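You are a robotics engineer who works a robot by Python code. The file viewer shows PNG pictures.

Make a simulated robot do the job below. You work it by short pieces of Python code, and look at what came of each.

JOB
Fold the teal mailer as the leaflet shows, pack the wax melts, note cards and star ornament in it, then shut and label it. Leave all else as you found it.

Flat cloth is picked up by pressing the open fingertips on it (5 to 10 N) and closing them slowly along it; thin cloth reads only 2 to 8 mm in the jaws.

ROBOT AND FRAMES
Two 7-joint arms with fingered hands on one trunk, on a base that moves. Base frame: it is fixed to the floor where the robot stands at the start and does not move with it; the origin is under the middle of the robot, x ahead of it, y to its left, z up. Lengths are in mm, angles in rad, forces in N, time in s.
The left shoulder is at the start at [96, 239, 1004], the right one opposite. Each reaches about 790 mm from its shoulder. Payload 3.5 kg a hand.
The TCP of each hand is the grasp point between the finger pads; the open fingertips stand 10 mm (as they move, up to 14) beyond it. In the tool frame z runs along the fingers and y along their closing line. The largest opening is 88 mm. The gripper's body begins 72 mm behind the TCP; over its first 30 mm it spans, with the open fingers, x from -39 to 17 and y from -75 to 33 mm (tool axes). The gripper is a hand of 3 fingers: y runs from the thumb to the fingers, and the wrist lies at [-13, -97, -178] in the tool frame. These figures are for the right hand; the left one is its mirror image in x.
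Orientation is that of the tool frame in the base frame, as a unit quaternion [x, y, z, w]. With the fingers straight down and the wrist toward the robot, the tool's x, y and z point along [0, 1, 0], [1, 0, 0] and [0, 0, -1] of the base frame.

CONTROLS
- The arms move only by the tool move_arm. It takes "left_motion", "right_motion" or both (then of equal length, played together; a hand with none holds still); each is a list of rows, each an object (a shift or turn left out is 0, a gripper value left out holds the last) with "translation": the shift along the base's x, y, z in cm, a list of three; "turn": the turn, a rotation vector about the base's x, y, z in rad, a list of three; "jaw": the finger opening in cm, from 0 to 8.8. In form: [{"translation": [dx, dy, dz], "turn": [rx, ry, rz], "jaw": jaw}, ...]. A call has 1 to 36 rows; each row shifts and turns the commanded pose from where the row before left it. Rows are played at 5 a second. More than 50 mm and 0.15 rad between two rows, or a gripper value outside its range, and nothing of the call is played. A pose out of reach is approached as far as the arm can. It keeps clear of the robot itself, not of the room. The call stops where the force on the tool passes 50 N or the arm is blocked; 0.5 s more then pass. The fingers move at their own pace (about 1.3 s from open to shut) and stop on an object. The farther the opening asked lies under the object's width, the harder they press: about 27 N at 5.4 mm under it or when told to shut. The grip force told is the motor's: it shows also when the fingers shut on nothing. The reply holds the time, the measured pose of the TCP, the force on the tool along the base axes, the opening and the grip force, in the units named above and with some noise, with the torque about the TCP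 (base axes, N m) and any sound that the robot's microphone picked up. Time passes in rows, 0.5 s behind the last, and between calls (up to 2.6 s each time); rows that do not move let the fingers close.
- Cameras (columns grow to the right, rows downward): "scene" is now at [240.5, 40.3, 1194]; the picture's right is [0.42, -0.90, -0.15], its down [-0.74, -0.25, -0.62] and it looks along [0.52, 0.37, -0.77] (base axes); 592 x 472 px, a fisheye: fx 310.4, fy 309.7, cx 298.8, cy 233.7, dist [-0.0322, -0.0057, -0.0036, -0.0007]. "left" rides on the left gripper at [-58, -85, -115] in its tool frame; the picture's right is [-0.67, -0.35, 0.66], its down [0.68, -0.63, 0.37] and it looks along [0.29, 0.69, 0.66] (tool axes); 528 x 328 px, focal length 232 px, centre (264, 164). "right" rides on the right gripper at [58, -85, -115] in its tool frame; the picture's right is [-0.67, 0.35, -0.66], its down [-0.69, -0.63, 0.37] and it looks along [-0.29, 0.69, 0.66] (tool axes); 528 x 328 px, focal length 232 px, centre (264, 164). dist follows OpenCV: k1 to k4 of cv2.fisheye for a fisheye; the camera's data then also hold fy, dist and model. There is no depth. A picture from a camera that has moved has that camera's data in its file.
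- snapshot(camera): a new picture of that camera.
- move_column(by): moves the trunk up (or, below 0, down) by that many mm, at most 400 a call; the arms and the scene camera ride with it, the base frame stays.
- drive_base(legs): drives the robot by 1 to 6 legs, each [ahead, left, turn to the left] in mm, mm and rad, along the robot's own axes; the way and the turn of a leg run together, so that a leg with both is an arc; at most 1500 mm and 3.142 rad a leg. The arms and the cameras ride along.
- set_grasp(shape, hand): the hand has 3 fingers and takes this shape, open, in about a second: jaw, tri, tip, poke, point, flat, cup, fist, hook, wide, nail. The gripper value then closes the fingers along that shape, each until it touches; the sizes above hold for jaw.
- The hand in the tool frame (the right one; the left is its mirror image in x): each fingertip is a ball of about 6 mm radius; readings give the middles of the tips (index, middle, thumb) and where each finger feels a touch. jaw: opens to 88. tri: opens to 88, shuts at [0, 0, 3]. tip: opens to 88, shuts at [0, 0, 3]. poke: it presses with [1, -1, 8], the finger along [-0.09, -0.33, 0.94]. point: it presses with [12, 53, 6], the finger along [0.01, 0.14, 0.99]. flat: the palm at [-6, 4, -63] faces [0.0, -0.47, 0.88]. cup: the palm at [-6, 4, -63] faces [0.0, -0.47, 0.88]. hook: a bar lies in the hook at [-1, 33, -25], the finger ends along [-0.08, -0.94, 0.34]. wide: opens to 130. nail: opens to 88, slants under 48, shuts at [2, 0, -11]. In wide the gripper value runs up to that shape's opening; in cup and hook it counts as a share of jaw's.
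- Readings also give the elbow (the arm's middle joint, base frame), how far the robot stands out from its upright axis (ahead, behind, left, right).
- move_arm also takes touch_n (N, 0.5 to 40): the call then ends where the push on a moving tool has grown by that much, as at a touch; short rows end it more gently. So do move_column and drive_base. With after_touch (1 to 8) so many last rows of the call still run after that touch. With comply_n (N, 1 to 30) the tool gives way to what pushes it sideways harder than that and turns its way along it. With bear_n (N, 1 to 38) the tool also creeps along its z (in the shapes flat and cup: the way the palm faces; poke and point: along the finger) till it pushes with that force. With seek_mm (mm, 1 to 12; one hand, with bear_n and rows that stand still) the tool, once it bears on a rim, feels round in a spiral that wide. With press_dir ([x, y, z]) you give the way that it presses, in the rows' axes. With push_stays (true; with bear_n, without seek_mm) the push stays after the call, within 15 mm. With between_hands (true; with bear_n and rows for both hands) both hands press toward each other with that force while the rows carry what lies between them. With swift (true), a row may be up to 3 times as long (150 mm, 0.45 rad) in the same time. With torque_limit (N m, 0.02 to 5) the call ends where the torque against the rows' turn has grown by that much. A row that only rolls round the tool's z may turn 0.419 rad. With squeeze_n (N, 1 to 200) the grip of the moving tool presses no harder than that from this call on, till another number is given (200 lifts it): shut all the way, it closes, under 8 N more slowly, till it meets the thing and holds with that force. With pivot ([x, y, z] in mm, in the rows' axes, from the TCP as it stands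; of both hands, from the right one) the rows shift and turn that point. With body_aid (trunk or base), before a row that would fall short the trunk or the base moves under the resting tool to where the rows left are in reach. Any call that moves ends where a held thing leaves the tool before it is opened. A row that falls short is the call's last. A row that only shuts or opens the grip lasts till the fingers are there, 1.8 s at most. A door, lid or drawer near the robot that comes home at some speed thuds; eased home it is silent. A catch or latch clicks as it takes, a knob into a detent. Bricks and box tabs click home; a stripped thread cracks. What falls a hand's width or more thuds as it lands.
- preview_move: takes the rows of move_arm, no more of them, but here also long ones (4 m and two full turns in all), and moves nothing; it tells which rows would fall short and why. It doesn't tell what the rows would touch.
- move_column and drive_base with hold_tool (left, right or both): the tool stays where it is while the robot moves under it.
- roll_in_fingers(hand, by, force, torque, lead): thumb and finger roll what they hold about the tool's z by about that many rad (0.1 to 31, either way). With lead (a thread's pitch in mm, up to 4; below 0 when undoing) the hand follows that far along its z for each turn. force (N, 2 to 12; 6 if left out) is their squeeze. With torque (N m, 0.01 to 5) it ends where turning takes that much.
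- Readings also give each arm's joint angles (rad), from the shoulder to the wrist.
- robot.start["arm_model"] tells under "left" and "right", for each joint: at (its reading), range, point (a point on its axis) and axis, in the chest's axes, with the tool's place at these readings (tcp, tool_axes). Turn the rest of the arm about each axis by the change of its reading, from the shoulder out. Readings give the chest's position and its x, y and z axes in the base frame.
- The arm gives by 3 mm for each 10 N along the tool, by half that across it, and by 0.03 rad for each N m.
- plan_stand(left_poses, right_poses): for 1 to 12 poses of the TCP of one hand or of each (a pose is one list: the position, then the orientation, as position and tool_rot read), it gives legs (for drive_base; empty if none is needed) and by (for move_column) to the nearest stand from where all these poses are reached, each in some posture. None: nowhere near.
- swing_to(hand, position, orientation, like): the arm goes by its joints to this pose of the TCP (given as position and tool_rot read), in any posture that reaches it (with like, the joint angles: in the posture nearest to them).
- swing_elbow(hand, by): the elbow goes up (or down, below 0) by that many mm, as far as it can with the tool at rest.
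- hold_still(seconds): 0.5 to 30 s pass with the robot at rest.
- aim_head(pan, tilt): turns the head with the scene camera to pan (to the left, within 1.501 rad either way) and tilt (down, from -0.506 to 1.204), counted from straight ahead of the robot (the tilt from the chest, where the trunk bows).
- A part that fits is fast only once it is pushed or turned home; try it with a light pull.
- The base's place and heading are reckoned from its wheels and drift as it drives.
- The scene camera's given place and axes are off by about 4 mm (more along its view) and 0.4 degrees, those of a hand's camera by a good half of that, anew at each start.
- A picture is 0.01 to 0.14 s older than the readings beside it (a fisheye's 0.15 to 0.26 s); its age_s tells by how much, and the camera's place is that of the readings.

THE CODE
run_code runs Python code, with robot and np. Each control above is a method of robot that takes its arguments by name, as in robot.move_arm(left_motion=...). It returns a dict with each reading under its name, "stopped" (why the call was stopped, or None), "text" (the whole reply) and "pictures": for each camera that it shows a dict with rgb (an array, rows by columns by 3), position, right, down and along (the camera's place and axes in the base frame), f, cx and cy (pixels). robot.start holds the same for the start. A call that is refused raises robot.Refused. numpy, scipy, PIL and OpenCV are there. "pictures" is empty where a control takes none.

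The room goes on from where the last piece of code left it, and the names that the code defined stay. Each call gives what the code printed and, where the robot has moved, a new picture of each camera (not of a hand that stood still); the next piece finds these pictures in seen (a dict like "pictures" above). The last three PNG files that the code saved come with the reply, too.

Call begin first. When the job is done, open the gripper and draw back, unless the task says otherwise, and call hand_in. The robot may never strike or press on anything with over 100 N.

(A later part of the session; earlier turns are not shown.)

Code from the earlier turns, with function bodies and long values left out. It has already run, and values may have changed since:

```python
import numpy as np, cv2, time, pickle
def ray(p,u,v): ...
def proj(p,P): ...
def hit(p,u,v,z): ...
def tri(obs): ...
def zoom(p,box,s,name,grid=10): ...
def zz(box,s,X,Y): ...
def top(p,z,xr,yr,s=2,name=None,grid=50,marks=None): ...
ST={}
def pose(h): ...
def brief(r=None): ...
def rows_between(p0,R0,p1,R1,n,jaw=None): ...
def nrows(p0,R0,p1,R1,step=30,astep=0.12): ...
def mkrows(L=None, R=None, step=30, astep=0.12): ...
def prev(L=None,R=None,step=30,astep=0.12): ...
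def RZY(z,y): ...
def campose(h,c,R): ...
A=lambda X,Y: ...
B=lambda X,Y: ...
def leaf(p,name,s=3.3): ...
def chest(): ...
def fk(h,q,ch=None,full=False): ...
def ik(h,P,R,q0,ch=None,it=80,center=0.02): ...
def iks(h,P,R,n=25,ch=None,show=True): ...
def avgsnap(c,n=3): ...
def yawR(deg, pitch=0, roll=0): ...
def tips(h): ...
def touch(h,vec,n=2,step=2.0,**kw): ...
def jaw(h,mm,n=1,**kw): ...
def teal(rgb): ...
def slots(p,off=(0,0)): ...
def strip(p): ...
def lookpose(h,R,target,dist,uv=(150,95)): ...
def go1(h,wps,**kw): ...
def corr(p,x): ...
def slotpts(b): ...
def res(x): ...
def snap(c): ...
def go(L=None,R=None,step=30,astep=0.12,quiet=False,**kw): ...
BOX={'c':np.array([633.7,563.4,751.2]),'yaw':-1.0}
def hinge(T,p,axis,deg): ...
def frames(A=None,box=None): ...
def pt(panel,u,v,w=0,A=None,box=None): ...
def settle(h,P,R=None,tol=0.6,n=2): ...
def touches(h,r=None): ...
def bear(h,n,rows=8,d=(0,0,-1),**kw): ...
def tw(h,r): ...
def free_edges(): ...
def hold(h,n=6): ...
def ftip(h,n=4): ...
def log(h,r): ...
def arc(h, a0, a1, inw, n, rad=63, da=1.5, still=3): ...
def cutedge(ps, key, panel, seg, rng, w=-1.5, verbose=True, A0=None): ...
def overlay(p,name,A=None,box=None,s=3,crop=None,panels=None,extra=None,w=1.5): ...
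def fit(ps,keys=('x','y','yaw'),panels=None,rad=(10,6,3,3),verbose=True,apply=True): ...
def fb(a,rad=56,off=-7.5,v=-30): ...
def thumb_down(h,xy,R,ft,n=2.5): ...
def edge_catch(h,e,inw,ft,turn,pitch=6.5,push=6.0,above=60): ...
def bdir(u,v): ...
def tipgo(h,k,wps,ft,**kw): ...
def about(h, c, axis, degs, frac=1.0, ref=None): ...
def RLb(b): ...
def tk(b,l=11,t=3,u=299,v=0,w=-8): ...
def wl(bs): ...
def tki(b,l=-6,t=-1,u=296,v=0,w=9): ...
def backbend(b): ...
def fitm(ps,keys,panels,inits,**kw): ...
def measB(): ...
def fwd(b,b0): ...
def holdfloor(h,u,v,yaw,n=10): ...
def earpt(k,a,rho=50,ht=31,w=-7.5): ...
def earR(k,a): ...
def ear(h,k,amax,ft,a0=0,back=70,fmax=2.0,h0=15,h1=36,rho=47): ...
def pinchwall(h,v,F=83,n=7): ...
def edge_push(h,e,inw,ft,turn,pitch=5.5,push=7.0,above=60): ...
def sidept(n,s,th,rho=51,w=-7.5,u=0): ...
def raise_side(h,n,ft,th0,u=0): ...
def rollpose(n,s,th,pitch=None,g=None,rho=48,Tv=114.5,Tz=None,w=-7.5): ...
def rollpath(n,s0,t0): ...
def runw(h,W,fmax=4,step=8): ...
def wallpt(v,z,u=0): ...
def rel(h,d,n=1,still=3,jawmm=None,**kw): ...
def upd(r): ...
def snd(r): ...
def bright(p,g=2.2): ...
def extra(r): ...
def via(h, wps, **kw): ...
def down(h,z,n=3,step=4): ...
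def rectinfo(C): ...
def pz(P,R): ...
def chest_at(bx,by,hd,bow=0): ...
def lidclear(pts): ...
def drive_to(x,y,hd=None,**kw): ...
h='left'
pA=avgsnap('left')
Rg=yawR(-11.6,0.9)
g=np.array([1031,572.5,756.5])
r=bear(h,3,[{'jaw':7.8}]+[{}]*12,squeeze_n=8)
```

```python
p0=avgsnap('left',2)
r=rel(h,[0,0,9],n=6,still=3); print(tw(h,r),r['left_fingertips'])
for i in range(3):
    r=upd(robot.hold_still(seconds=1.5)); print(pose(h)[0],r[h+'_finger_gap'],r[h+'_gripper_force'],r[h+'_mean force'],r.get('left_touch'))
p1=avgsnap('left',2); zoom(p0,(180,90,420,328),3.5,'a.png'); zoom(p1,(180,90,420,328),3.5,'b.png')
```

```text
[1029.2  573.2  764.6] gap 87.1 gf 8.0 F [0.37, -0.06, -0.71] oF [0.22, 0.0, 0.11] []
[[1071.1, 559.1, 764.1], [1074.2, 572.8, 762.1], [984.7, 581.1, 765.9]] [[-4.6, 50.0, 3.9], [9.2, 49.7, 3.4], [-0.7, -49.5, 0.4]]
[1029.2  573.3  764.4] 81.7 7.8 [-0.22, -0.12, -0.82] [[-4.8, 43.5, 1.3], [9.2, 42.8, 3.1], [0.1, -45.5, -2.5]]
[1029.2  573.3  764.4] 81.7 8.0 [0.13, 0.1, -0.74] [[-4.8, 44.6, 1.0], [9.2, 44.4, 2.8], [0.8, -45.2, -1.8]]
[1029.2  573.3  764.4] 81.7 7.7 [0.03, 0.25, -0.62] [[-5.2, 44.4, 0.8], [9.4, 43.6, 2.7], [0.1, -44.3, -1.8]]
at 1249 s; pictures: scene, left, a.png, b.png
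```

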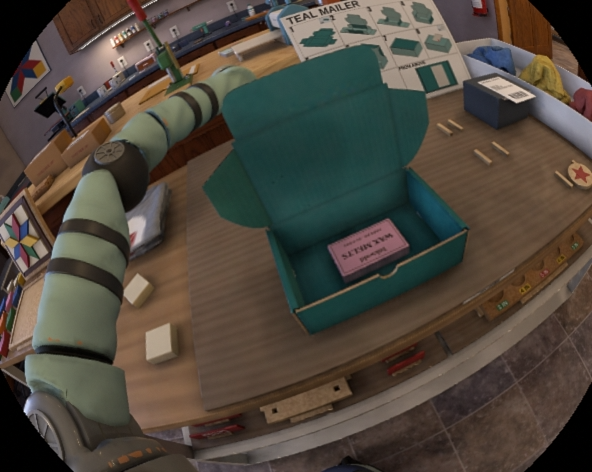

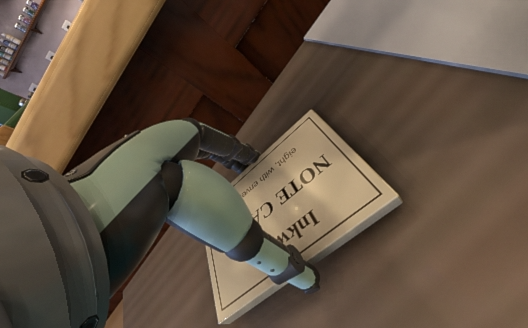

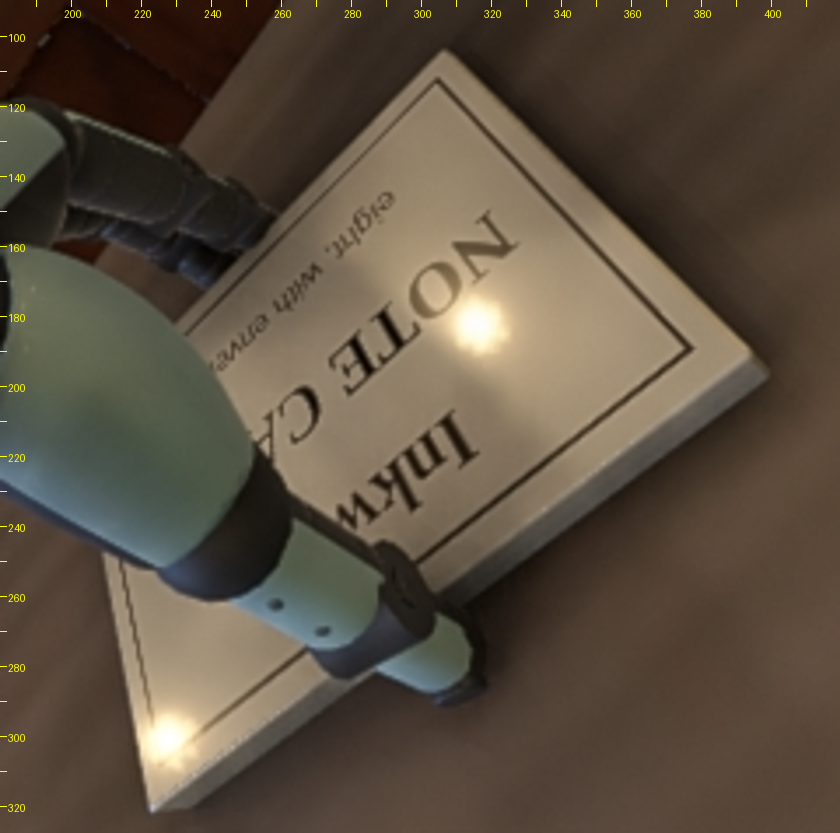

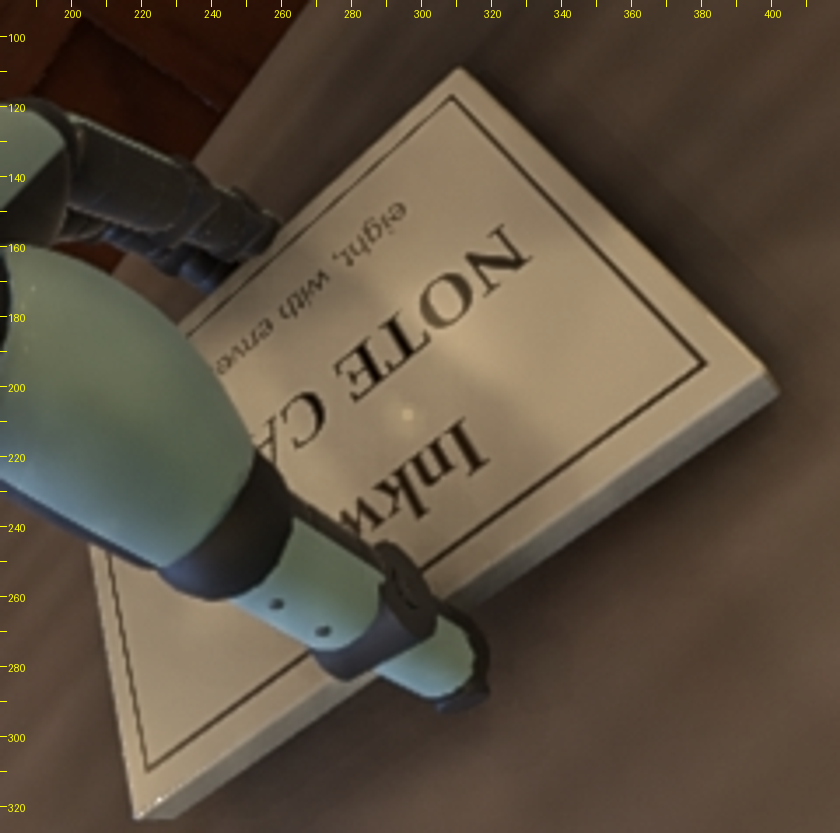

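```python
def gchk(h):
    r=upd(robot.hold_still(seconds=0.5)); print(pose(h)[0],'gap',r[h+'_finger_gap'],'gf',r[h+'_gripper_force'],'F',r[h+'_mean force'],r.get(h+'_touch'),'elb',r[h+'_elbow'],np.round(r[h+'_joint angles'],2)); return r.get(h+'_touch') is not None
Rg=yawR(-11.6,0.9)
r=via(h,[(np.array([1025,575,780.]),Rg),(np.array([960,735,785.]),Rg)],step=10); gchk(h)
```

```text
[960.7 736.  783.2] gap 81.6 gf 8.6 F [-0.03, -0.04, -0.7] [[-5.5, 44.2, 1.5], [8.8, 44.4, 3.2], [0.1, -43.9, -1.7]] elb [684.6, 1000.0, 968.4] [-0.71  1.74  1.14  1.6   1.62 -1.27  1.31]
at 1256 s; pictures: scene, left
```

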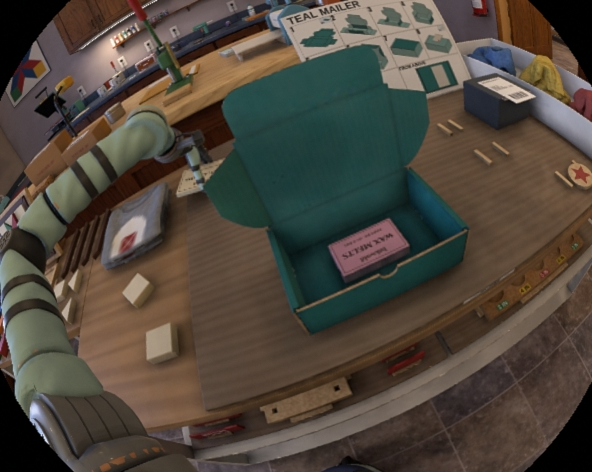

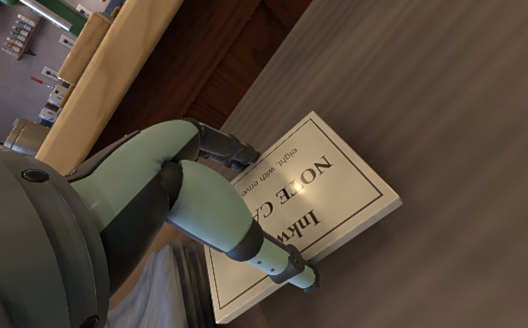

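```python
r=upd(robot.move_column(by=70,hold_tool='left')); gchk(h)
upd(robot.swing_elbow(hand='left',by=905-ST['left_elbow'][2])); gchk(h)
drive_to(110,790,hold_tool='left'); gchk(h)
drive_to(110,790,-28,hold_tool='left'); gchk(h)
```

```text
[960.6 735.7 783.4] gap 81.4 gf 8.3 F [0.04, 0.2, -0.63] [[-4.5, 44.9, 1.9], [9.5, 45.5, 2.9], [-0.5, -44.2, -1.1]] elb [686.5, 963.6, 1083.1] [-0.9   2.04  0.75  1.45  1.53 -0.79  1.38]
  >> ['left hand out of reach, approached as far as the arm can: row 1']
[960.5 735.8 783.6] gap 83.3 gf 7.8 F [-0.04, 0.22, -0.5] [[-5.2, 45.0, 1.3], [10.0, 46.1, 1.8], [-1.0, -43.4, -0.7]] elb [686.5, 963.6, 1083.1] [-0.9   2.04  0.75  1.45  1.53 -0.79  1.38]
base [104.5, 787.0, -0.967] None
[960.5 735.5 783.7] gap 86.4 gf 8.3 F [-0.24, -0.29, -0.56] [[-4.9, 45.1, 2.2], [10.2, 44.6, 2.9], [-1.2, -44.2, -0.9]] elb [642.1, 912.2, 1080.4] [-0.97  2.04  0.71  1.24  1.78 -0.64  1.01]
  >> ['cut short: leg 2']
base [111.8, 786.8, -0.729] None
[960.9 735.1 784. ] gap 86.0 gf 7.8 F [-0.07, -0.02, -0.44] [[-4.0, 45.7, 1.8], [9.0, 44.8, 3.4], [0.2, -43.2, -0.2]] elb [635.3, 908.8, 1075.1] [-1.06  2.49  0.79  1.05  1.99 -0.62  0.95]
at 1265 s; pictures: scene, right, left
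```

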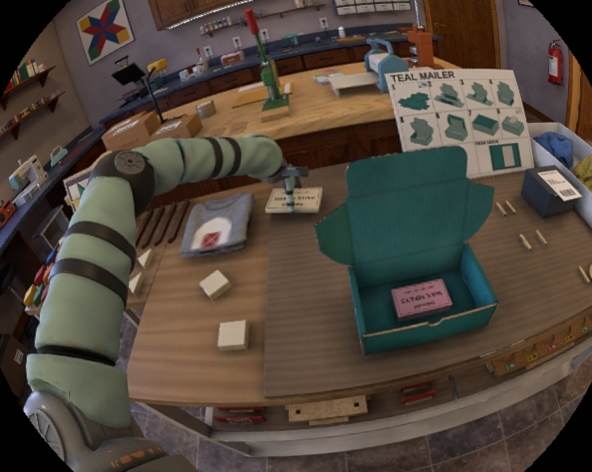

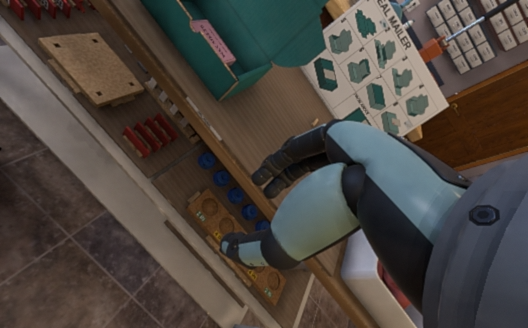

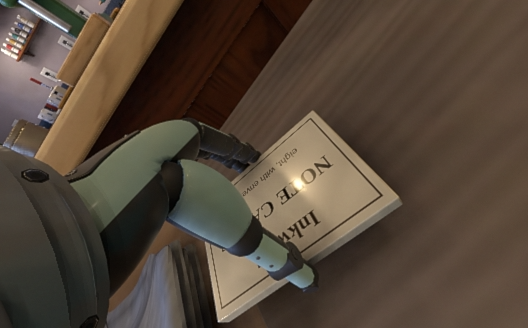

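```python
drive_to(112,787,-55,hold_tool='left'); drive_to(151,838,hold_tool='left'); gchk(h)
r=upd(robot.move_column(by=-70,hold_tool='left')); gchk(h)
for i in range(3):
    dz=max(-50,885-ST['left_elbow'][2])
    if dz>-8: break
    upd(robot.swing_elbow(hand='left',by=dz)); gchk(h)
```

```text
base [113.8, 790.5, -0.962] None
base [148.7, 837.4, -0.963] None
[958.5 733.7 783.9] gap 83.2 gf 8.1 F [0.45, -0.38, -0.41] [[-4.8, 46.2, 1.2], [8.8, 46.0, 3.5], [0.2, -44.0, -1.1]] elb [685.7, 957.3, 1092.6] [-0.8   2.08  0.62  1.45  1.56 -0.76  1.38]
[959.4 733.7 783.7] gap 86.0 gf 8.1 F [-0.18, 0.0, -0.57] [[-5.4, 43.5, 2.7], [9.2, 45.0, 3.4], [0.0, -43.9, -0.8]] elb [688.2, 1001.2, 960.1] [-0.5   1.73  0.99  1.61  1.62 -1.33  1.31]
[960.  733.8 785.3] gap 86.0 gf 8.3 F [-0.07, 0.12, -0.68] [[-4.7, 43.7, 3.6], [8.6, 46.1, 3.9], [0.4, -43.5, -1.0]] elb [700.5, 995.9, 901.5] [ 0.01  1.6   0.7   1.64  1.59 -1.58  1.32]
[960.2 733.6 785.1] gap 86.1 gf 7.8 F [0.37, -0.08, -0.72] [[-4.8, 43.9, 4.0], [8.5, 43.7, 3.4], [0.3, -45.2, 0.1]] elb [701.2, 995.2, 881.5] [ 0.12  1.54  0.66  1.64  1.57 -1.67  1.32]
at 1276 s; pictures: scene, right
```

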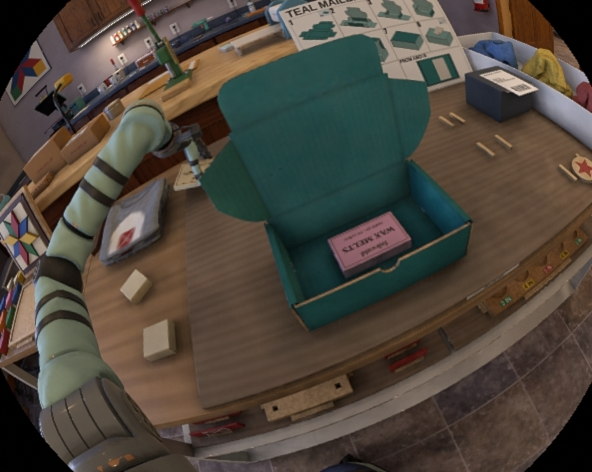

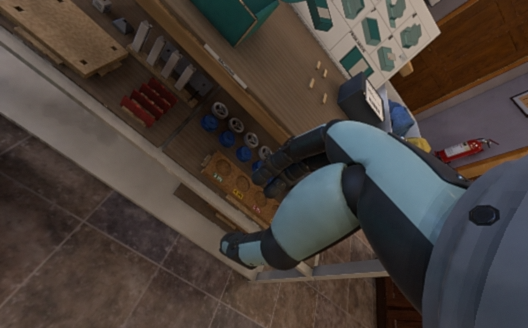

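```python
for hd in (-45,-35,-25):
    drive_to(149,830,hd,hold_tool='left'); gchk(h)
    if ST['left_elbow'][2]<865 or ST['left_joint angles'][0]<-0.1: break
```

```text
>> ['cut short: leg 2']
base [151.6, 829.1, -0.865] None
[961.3 732.6 782.7] gap 79.3 gf 0.1 F [-0.09, 0.14, -0.18] None elb [696.5, 1006.2, 949.1] [ 0.32  1.8   0.24  1.62  1.65 -1.4   1.35]
base [146.5, 833.5, -0.614] None
[959.2 735.3 784.1] gap 77.9 gf 0.1 F [0.2, -0.06, -0.29] None elb [719.6, 997.4, 862.7] [ 1.4   1.25 -0.46  1.52  1.47 -1.84  1.42]
at 1282 s; pictures: scene, right, left
```

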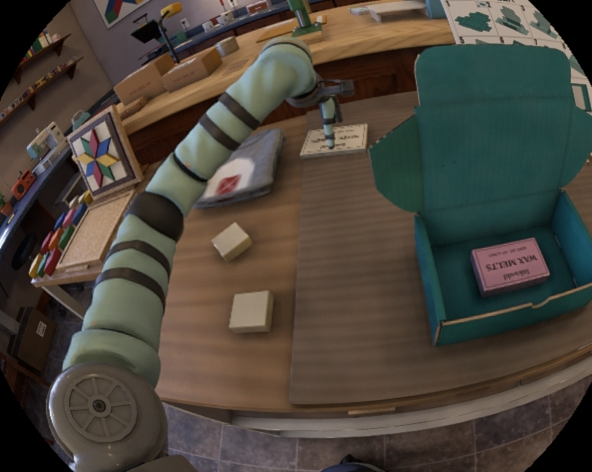

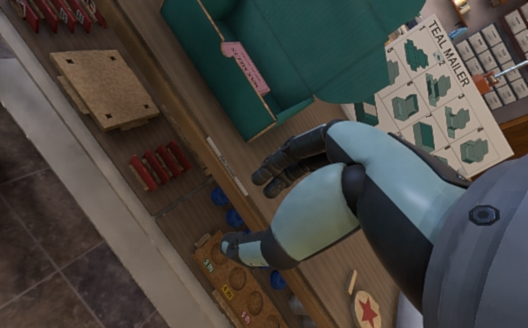

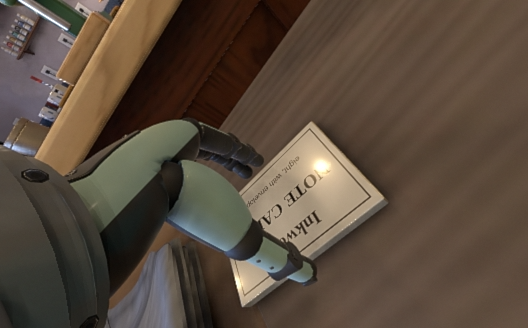

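```python
via(h,[(np.array([900,790,860.]),yawR(-20))])
r=upd(robot.move_column(by=70,hold_tool='left')); gchk(h)
drive_to(146,760,-18,hold_tool='left'); gchk(h)
drive_to(146,700,0,hold_tool='left'); gchk(h)
drive_to(150,600,0,hold_tool='left'); gchk(h)
upd(robot.aim_head(pan=0,tilt=0.6))
ps=[avgsnap('scene'),avgsnap('right')]; overlay(ps[0],'a.png',crop=(190,80,480,330),s=4)
pA=avgsnap('left'); top(pA,760,(870,1060),(620,850),s=4,name='b.png',grid=20)
```

```text
[901.2 791.2 860.5] gap 77.9 gf 0.1 F [-0.02, 0.45, -0.35] None elb [668.6, 1073.2, 955.0] [ 1.08  1.34 -0.38  1.69  1.54 -1.69  1.26]
base [151.5, 756.3, -0.306] None
[900.6 793.  862.6] gap 77.9 gf 0.1 F [-0.11, -0.03, -0.06] None elb [629.8, 1037.9, 939.1] [ 1.38  1.   -0.55  1.48  1.46 -1.71  1.08]
base [145.5, 700.2, 0.0] None
[900.5 792.7 860.9] gap 77.9 gf 0.1 F [0.14, 0.19, 0.03] None elb [578.2, 980.0, 954.3] [ 1.65  0.58 -0.65  1.05  1.36 -1.57  0.76]
base [148.9, 603.6, -0.0] None
[899.9 793.  860.9] gap 77.9 gf 0.0 F [-0.25, 0.14, -0.08] None elb [563.1, 946.9, 942.0] [ 1.53  0.77 -0.56  1.14  1.47 -1.59  0.63]
at 1301 s; pictures: scene, right, left, a.png, b.png
```

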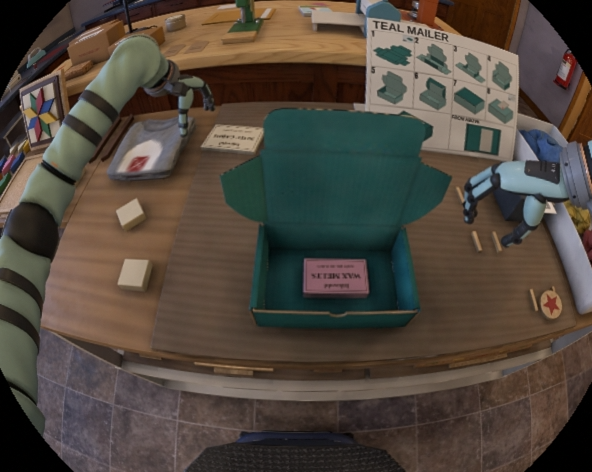

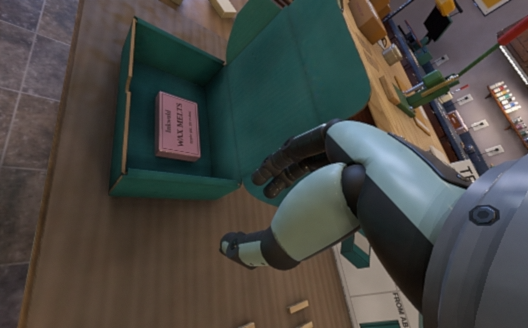

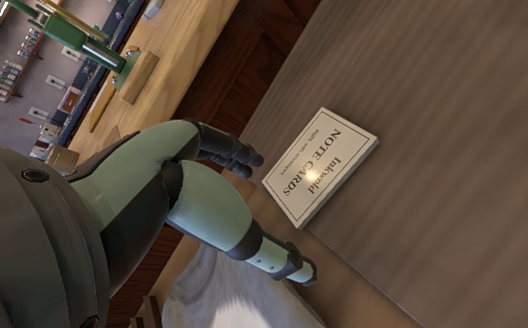

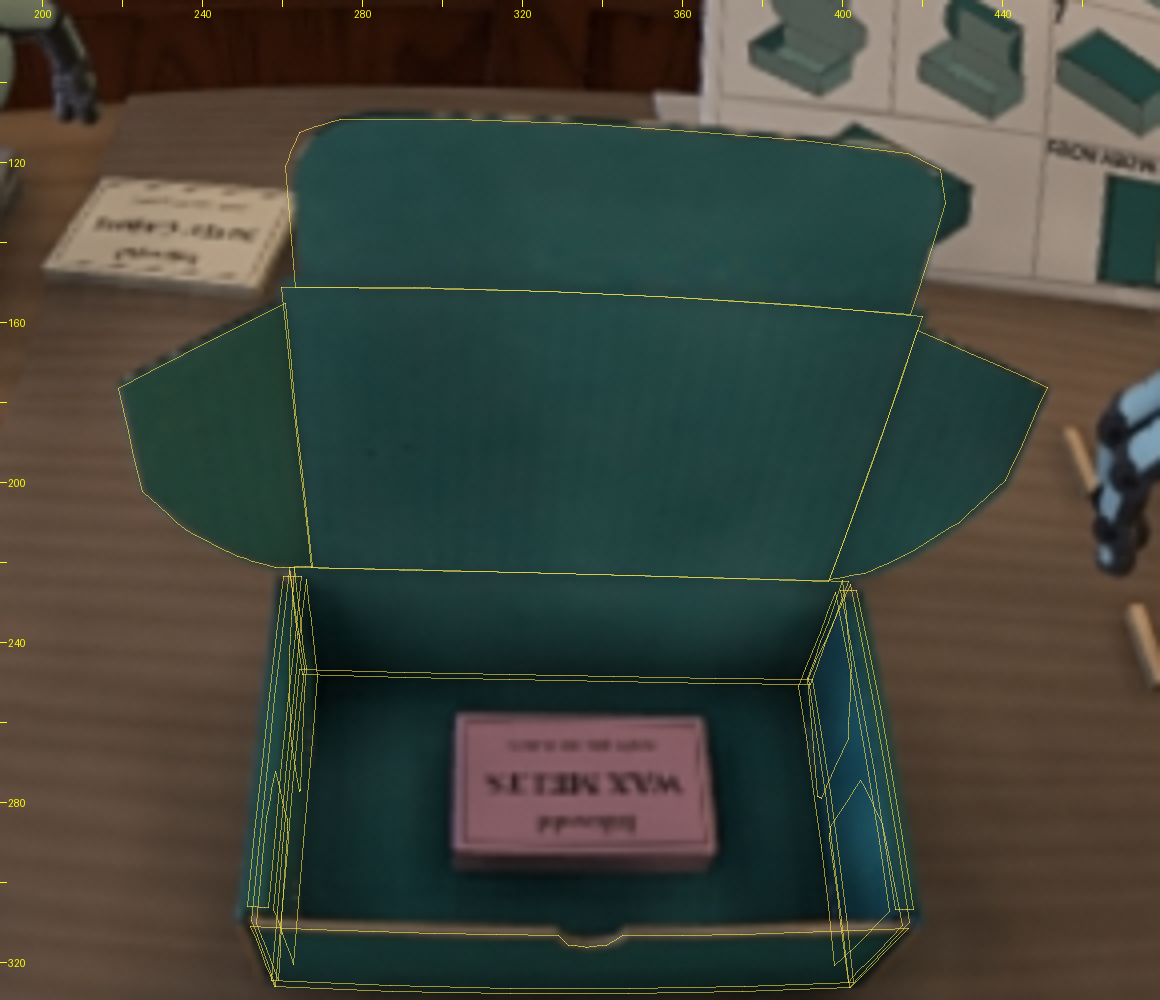

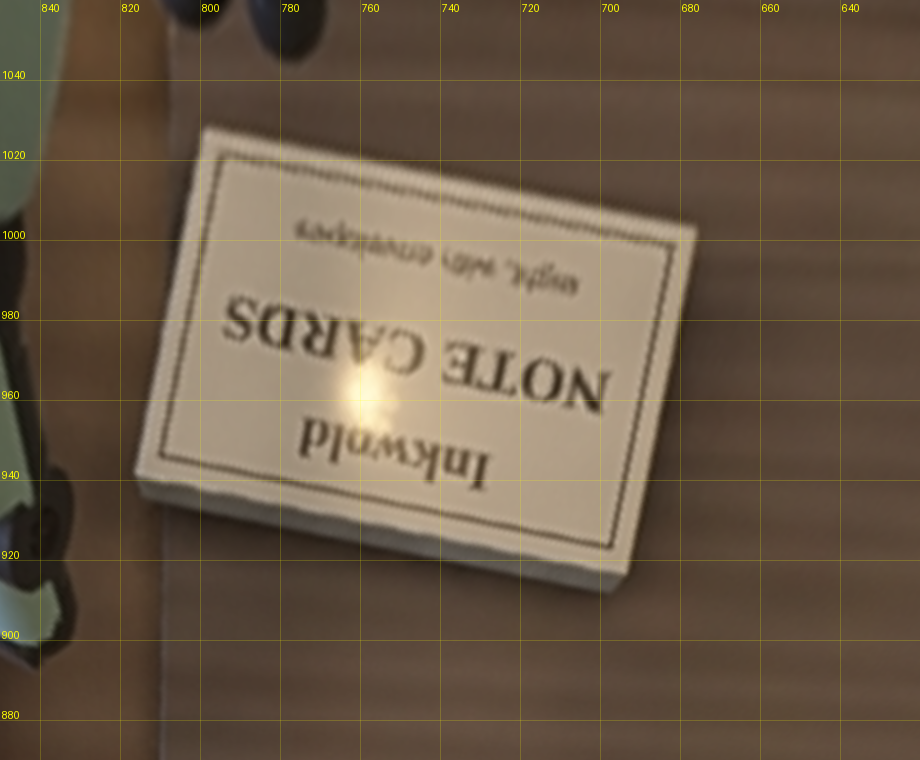

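```python
def pick_cards(h,c,yaw,sq=6):
    Rg=yawR(yaw,0.9); g=np.array([c[0],c[1],775.]); jaw(h,102,3)
    r=via(h,[(g+[0,0,25],Rg),(g,Rg)],step=20); assert not r['bad']; settle(h,g,Rg,n=2); assert ST[h+'_finger_gap']>94
    r=down(h,750,n=2,step=1.5); r=bear(h,3,6); print('down',pose(h)[0],r[h+'_mean force'],tw(h,r),tips(h).round(1).tolist())
    assert pose(h)[0][2]<757.5
    r=bear(h,3,[{'jaw':7.8}]+[{}]*12,squeeze_n=sq); print('shut',pose(h)[0],r[h+'_finger_gap'],r[h+'_gripper_force'],r[h+'_mean force'],r.get(h+'_touch'))
    r=rel(h,[0,0,12],n=4,still=2); print(r.get(h+'_touch'),r[h+'_fingertips'])
    return r.get(h+'_touch') is not None and not r['stopped']
c=np.array([972.5,746.1]); Rg=yawR(-11.3,0.9); R2=yawR(-52,0.9)
r=prev(L=[(np.r_[c,800],Rg),(np.r_[c,752],Rg),(np.r_[c,772],Rg),(np.array([795,735,772.]),R2),(np.array([795,735,755.]),R2)])
if 'every row' in r['text'] and pick_cards(h,c,-11.3):
    r=via(h,[(np.array([795,735,772.]),R2)],step=14,astep=0.06); gchk(h)
    r=down(h,752,n=1.5,step=2); print(pose(h)[0],r['stopped']); r=jaw(h,100,3); rel(h,[0,0,45],n=4,still=2)
```

```text
left hand would fall short: row 6 (row 6: the arm is stretched; short by 23.0 mm and 0.0 rad; another posture of the arm reaches the last pose; with body_aid the robot looks for a place from which the rows are in reach)
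left fingertips at the last pose, as now bent (base frame): [[820.0, 696.0, 753.0], [831.0, 705.0, 753.0], [768.0, 771.0, 752.0]]
at 1301 s; pictures: scene
```

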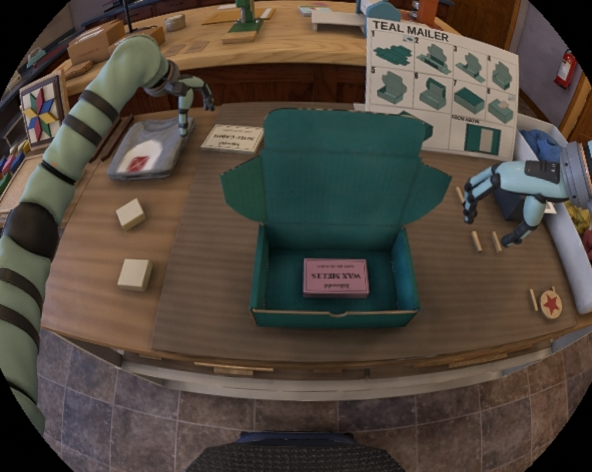

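```python
r=upd(robot.move_column(by=-70,hold_tool='both')); gchk(h)
pA=avgsnap('left'); top(pA,760,(870,1060),(620,850),s=4,name='b.png',grid=20)
r=prev(L=[(np.r_[c,800],Rg),(np.r_[c,752],Rg),(np.r_[c,772],Rg),(np.array([795,735,772.]),R2),(np.array([795,735,755.]),R2)])
if 'every row' in r['text']:
    via(h,[(np.r_[c,810],Rg)]); print(ST['left_elbow'])
    if ST['left_elbow'][2]<930: upd(robot.swing_elbow(hand=h,by=935-ST['left_elbow'][2])); gchk(h)
    if pick_cards(h,c,-11.3):
        r=via(h,[(np.array([795,735,772.]),R2)],step=14,astep=0.06); gchk(h)
        r=down(h,752,n=1.5,step=2); print(pose(h)[0],r['stopped']); r=jaw(h,100,3); rel(h,[0,0,45],n=4,still=2)
```

```text
[900.6 792.  861.1] gap 77.9 gf 0.1 F [-0.27, -0.22, -0.22] None elb [600.7, 960.7, 892.4] [ 1.77  0.9  -0.52  1.3   1.66 -1.87  0.85]
every row is in reach
left fingertips at the last pose, as now bent (base frame): [[819.0, 697.0, 752.0], [830.0, 705.0, 752.0], [767.0, 772.0, 752.0]]
[627.1, 884.1, 893.1]
[972.5 746.6 810.4] gap 77.9 gf 0.1 F [-0.04, 0.12, 0.18] None elb [623.4, 905.8, 932.4] [ 2.02  0.78 -1.08  0.9   1.63 -1.39  0.78]
down [972.1 746.5 754.1] [-0.72, 0.66, 2.58] [None, [1033.7, 743.0, 749.3], None] [[1025.7, 731.4, 757.1], [1030.0, 744.0, 755.2], [915.5, 757.6, 756.4]]
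shut [971.9 746.  758.1] 84.2 6.2 [1.06, -0.2, 4.27] [[-5.8, 43.3, -0.7], [10.0, 47.1, 7.7], [-0.2, -46.9, -1.9]]
[972.1 746.  769.1] gap 84.0 gf 5.7 F [0.24, 0.09, -0.67] oF [-0.17, -0.04, -0.02] []
[[-6.0, 42.8, -1.4], [9.4, 42.7, 3.1], [-0.3, -46.4, -0.6]] [[-4.4, 46.8, 2.7], [9.9, 47.1, 2.6], [0.2, -50.9, 0.4]]
[795.3 737.  770.5] gap 84.0 gf 6.6 F [0.06, 0.23, -0.93] [[-5.1, 43.1, -1.3], [9.1, 43.5, 2.5], [-0.3, -46.0, 0.5]] elb [557.4, 1035.7, 896.2] [ 1.68  1.2  -0.89  1.78  1.9  -1.31  0.43]
[794.5 736.1 759.3] stopped in row 9 (left hand): the force on the tool changed by as much as was asked; the commanded pose now lies on the row's line, as far along as the tool got
[795.9 737.3 803.3] gap 96.6 gf 0.0 F [0.08, 0.0, -0.05] oF [-0.22, -0.14, -0.04] []
at 1331 s; pictures: scene, left, b.png
```

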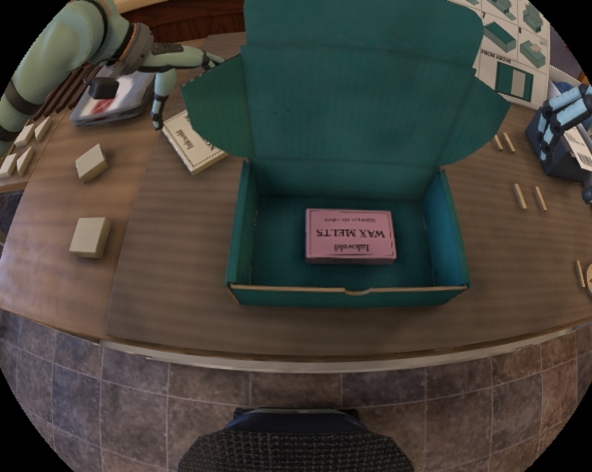

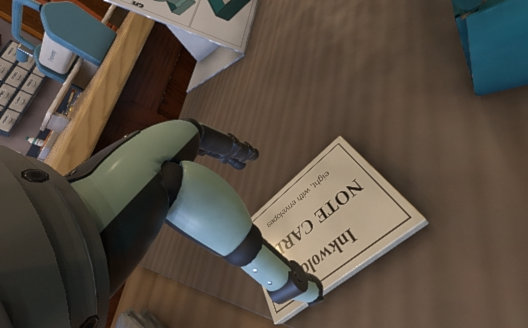

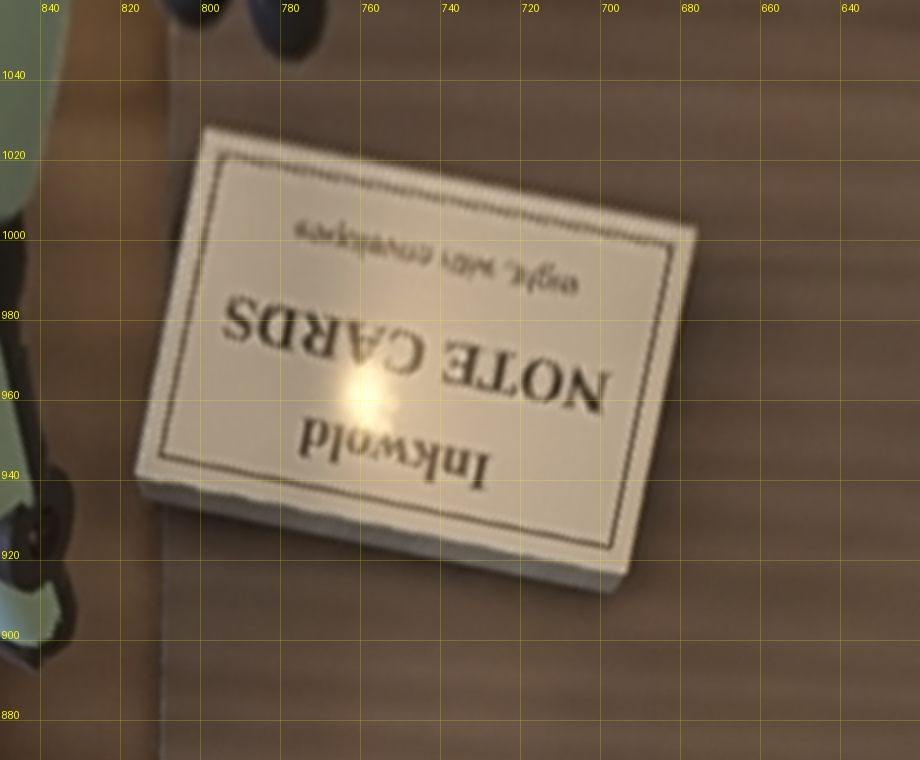

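```python
via(h,[(np.array([790,790,850.]),yawR(-52))])
drive_to(60,560,hold_tool='left'); r=upd(robot.move_column(by=70,hold_tool='both')); gchk(h)
ps=[avgsnap('scene'),avgsnap('right')]
fit(ps,('x','y','yaw'),panels=['F','sL','sR']); fit(ps,('B','lid'),panels=['tuck','dR','dL'])
pA=avgsnap('left'); top(pA,760,(700,890),(620,850),s=4,name='b.png',grid=20)
overlay(ps[0],'a.png',crop=(190,80,480,330),s=4)
Rp=yawR(BOX['yaw'],0.9)
CW=[(np.array([780,790,835.]),yawR(-52,0.9)),(np.array([580,795,850.]),yawR(-45,0.9)),(np.array([570,640,850.]),yawR(-15,0.9)),(wallpt(0,850,u=-5),Rp),(wallpt(0,835,u=3),Rp)]
r=prev(L=CW+[(wallpt(0,775,u=3),Rp)]); print(pt('dL',200,150),pt('dL',140,130),pose('right')[0])
```

```text
base [64.1, 557.8, -0.003] None
[791.6 789.5 851. ] gap 96.6 gf 0.1 F [-0.31, -0.05, 0.02] None elb [463.8, 942.3, 978.6] [ 1.62  0.96 -0.85  0.99  2.11 -1.46 -0.17]
fit {'x': 613.5, 'y': 546.6, 'yaw': -1.5} n [122, 137] med 0.75
fit {'B': 83.1, 'lid': 4.4} n [84, 54] med 0.5
every row is in reach
left fingertips at the last pose, as now bent (base frame): [[667.0, 540.0, 775.0], [670.0, 555.0, 775.0], [558.0, 548.0, 776.0]]
[676.16 691.87 884.76] [679.71 672.91 824.53] [505.2 335.7 928.7]
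at 1337 s; pictures: scene, right, left, b.png, a.png
```

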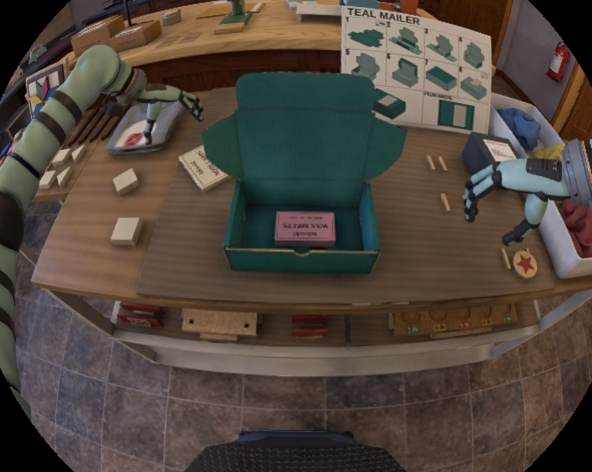

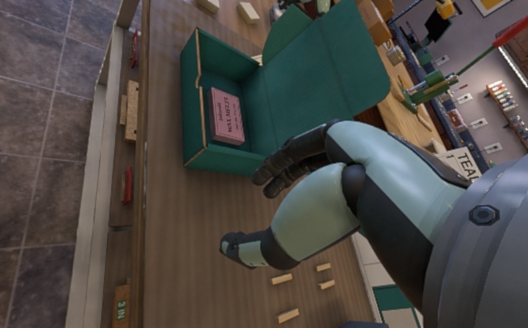

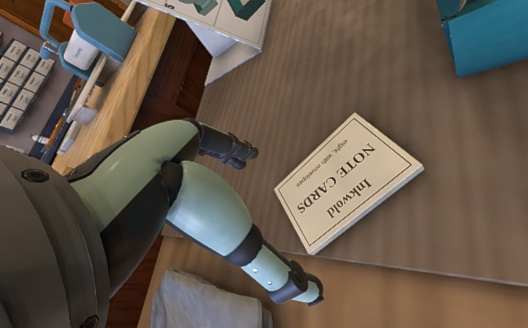

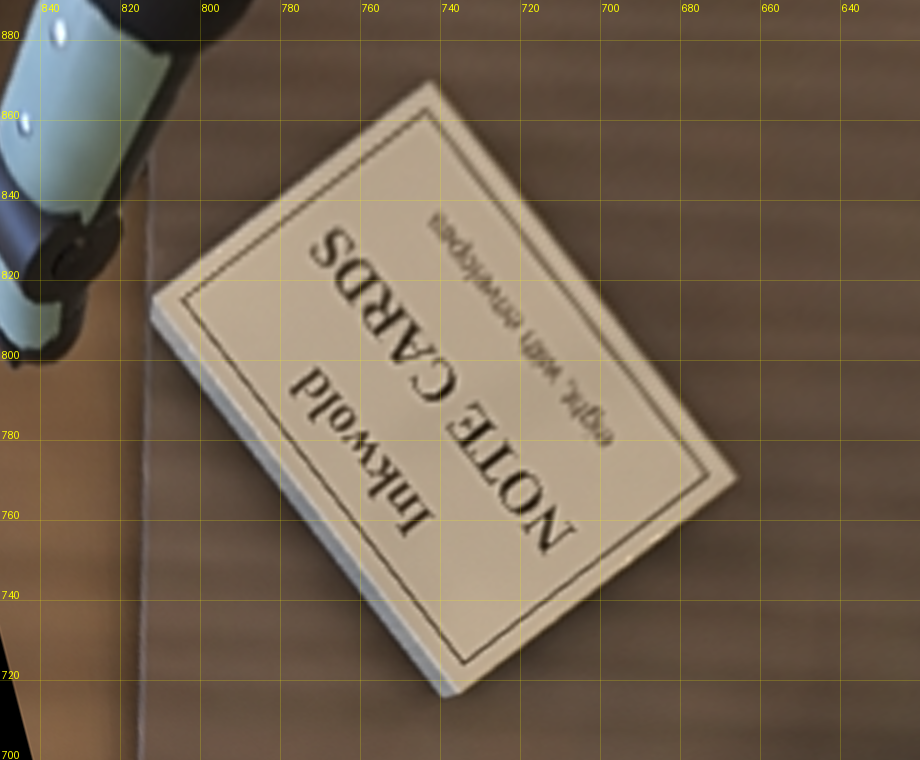

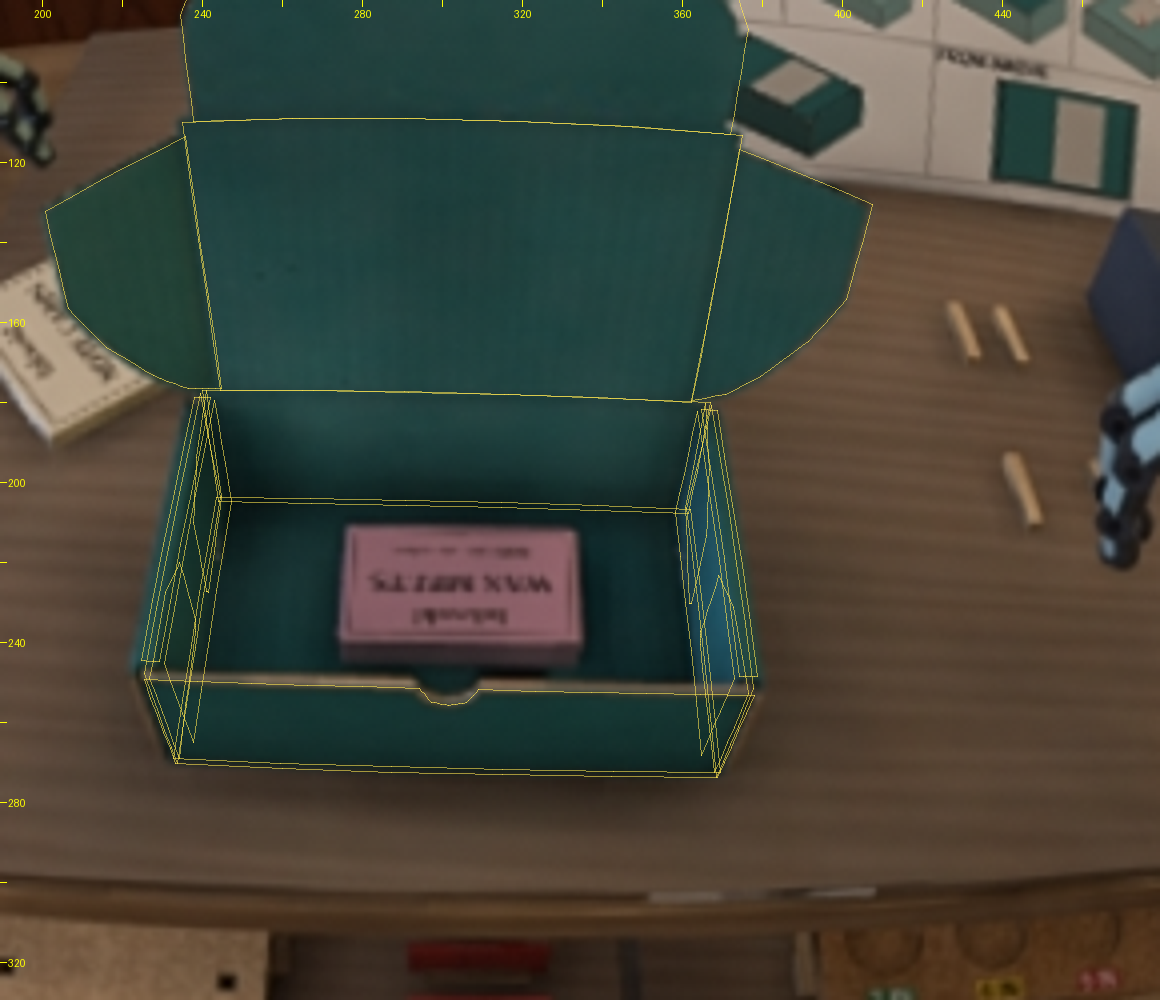

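```python
jaw(h,92,3)
r=via(h,CW,step=20,astep=0.08); gchk(h); settle(h,CW[-1][0],Rp,n=1)
r=down(h,778,n=1.0,step=4); print(r['stopped']); gchk(h); print(ST['left_fingertips'])
pR=avgsnap('right'); zoom(pR,(160,20,320,190),5,'a.png'); pL=avgsnap('left'); overlay(pL,'b.png',s=2)
```

```text
[617.3 545.5 834.5] gap 91.2 gf 0.1 F [-0.26, -0.08, 0.05] None elb [496.5, 849.1, 1009.7] [ 1.86  0.7  -1.26  1.91  1.57 -1.93  2.21]
None
[617.1 547.4 777.4] gap 90.0 gf 0.1 F [0.35, 0.09, -0.08] None elb [495.2, 849.0, 972.1] [ 1.75  0.66 -1.31  1.9   1.41 -1.86  2.2 ]
[[-5.3, 50.7, 2.2], [8.6, 51.4, 2.6], [-0.2, -53.1, -0.1]]
at 1353 s; pictures: scene, left, a.png, b.png
```

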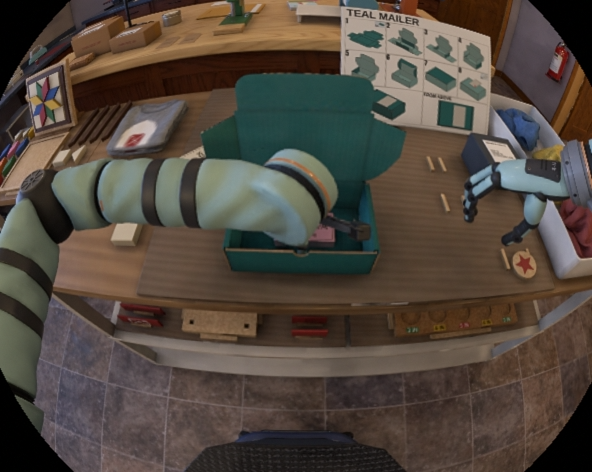

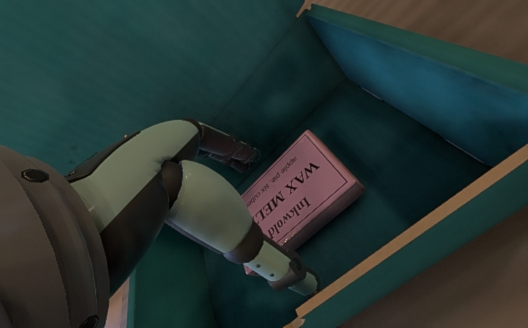

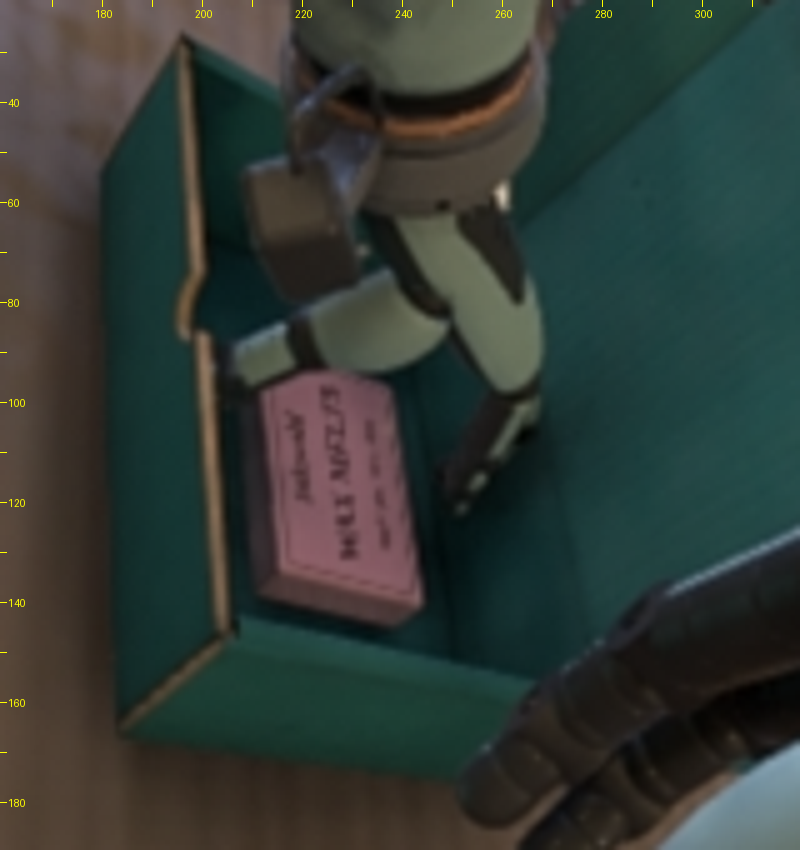

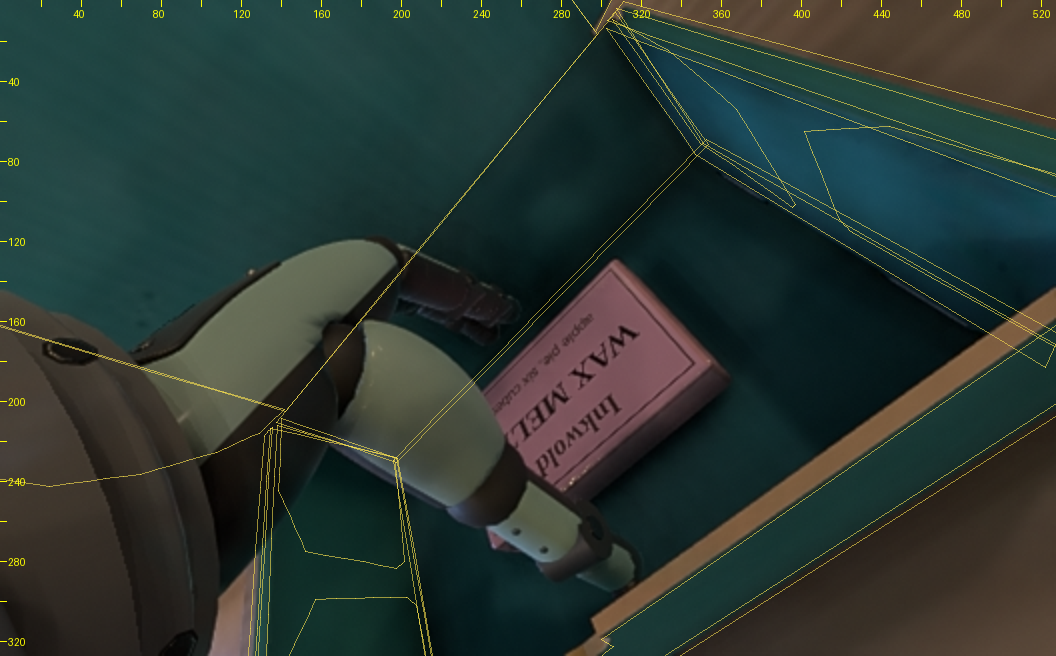

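```python
r=via(h,[(wallpt(0,835,u=3),Rp)]+CW[-2::-1],step=25); gchk(h)
c=np.array([793.2,739.]); CW[-1]=(wallpt(0,832,u=4.5),Rp)
if pick_cards(h,c,-52.4):
    t0=ST['t']
    r=go1(h,[(np.r_[c,790],yawR(-52.4,0.9)),CW[0],CW[0],CW[1],CW[1],CW[2],CW[3],CW[3],CW[4],CW[4]],step=22,astep=0.09,quiet=True); print(r['stopped'],pose(h)[0],r.get('left_touch'))
    if not r['bad']:
        r=go1(h,[(wallpt(0,792,u=4.5),Rp)],step=12,quiet=True); print(pose(h)[0],r[h+'_wrist_force'],r.get('left_touch'))
        r=down(h,770,n=1.5,step=3); print(pose(h)[0],r['stopped'],ST['t']-t0)
        if pose(h)[0][2]<782:
            r=jaw(h,92,3); gchk(h)
```

```text
[781.  789.5 835.1] gap 90.0 gf 0.0 F [-0.21, -0.05, 0.03] None elb [453.2, 957.1, 969.3] [ 1.54  0.99 -0.82  1.09  2.08 -1.4  -0.17]
down [792.4 737.7 751.9] [-0.21, 0.26, 2.95] [None, [835.6, 693.7, 746.6], [757.5, 784.3, 748.7]] [[821.7, 691.2, 753.2], [833.8, 697.4, 754.2], [758.4, 782.9, 753.9]]
shut [791.7 738.6 756.6] 80.7 6.1 [0.15, -0.29, 4.09] [[-5.6, 43.1, -3.6], [8.1, 54.0, 7.7], [-0.5, -46.3, -3.2]]
[792.2 739.6 767.5] gap 90.6 gf 6.0 F [0.04, 0.19, -0.19] oF [0.4, -0.02, 0.44] []
[[-5.0, 42.5, -0.7], None, [-1.1, -46.8, -3.8]] [[-4.1, 48.2, 2.9], [8.9, 50.4, 1.7], [-1.0, -50.5, 0.2]]
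  >> ['stopped in row 8 (left hand): the held thing left the tool; the commanded pose is now the measured one']
t=1382.5 stop=stopped in row 8 (left hand): the held thing left the tool; the commanded pose is now the measured one
 L p=[780.4 787.9 832.7] z=[ 0.01 -0.01 -1.  ] y=[ 0.61 -0.79  0.02] F=[-0.1  0.6  0.2] gap=80.4 gf=5.9
 R p=[504.8 336.5 929.1] z=[ 0.    0.01 -1.  ] y=[0.65 0.76 0.01] F=[ 0.4 -0.1 -0.1] gap=39.8 gf=0.0
  | left joints allow a turn about the tool's z of: [0.524, -2.618]
  | stops so far: 2, the hardest at 55 N
  | stopped in row 8 (left hand): the held thing left the tool; the commanded pose is now the measured one
stopped in row 8 (left hand): the held thing left the tool; the commanded pose is now the measured one [780.4 787.9 832.7] None
at 1382 s; pictures: scene, left
```

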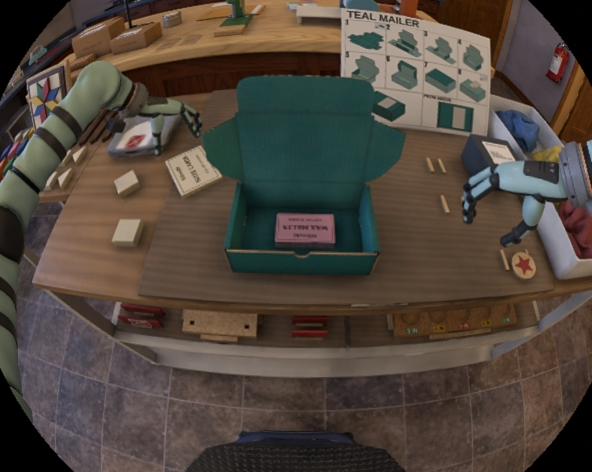

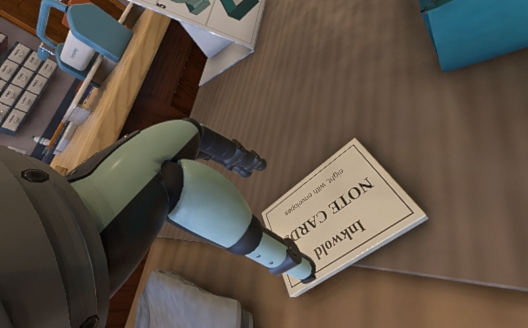

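```python
jaw(h,102,3); via(h,[(np.array([790,810,860.]),yawR(-52))]); upd(robot.hold_still(seconds=0.5))
pA=avgsnap('left'); top(pA,760,(690,890),(620,860),s=4,name='b.png',grid=20)
p=avgsnap('scene'); top(p,775,(520,900),(640,1000),s=2.5,name='a.png',grid=20)
```

```text
at 1385 s; pictures: scene, left, b.png, a.png
```

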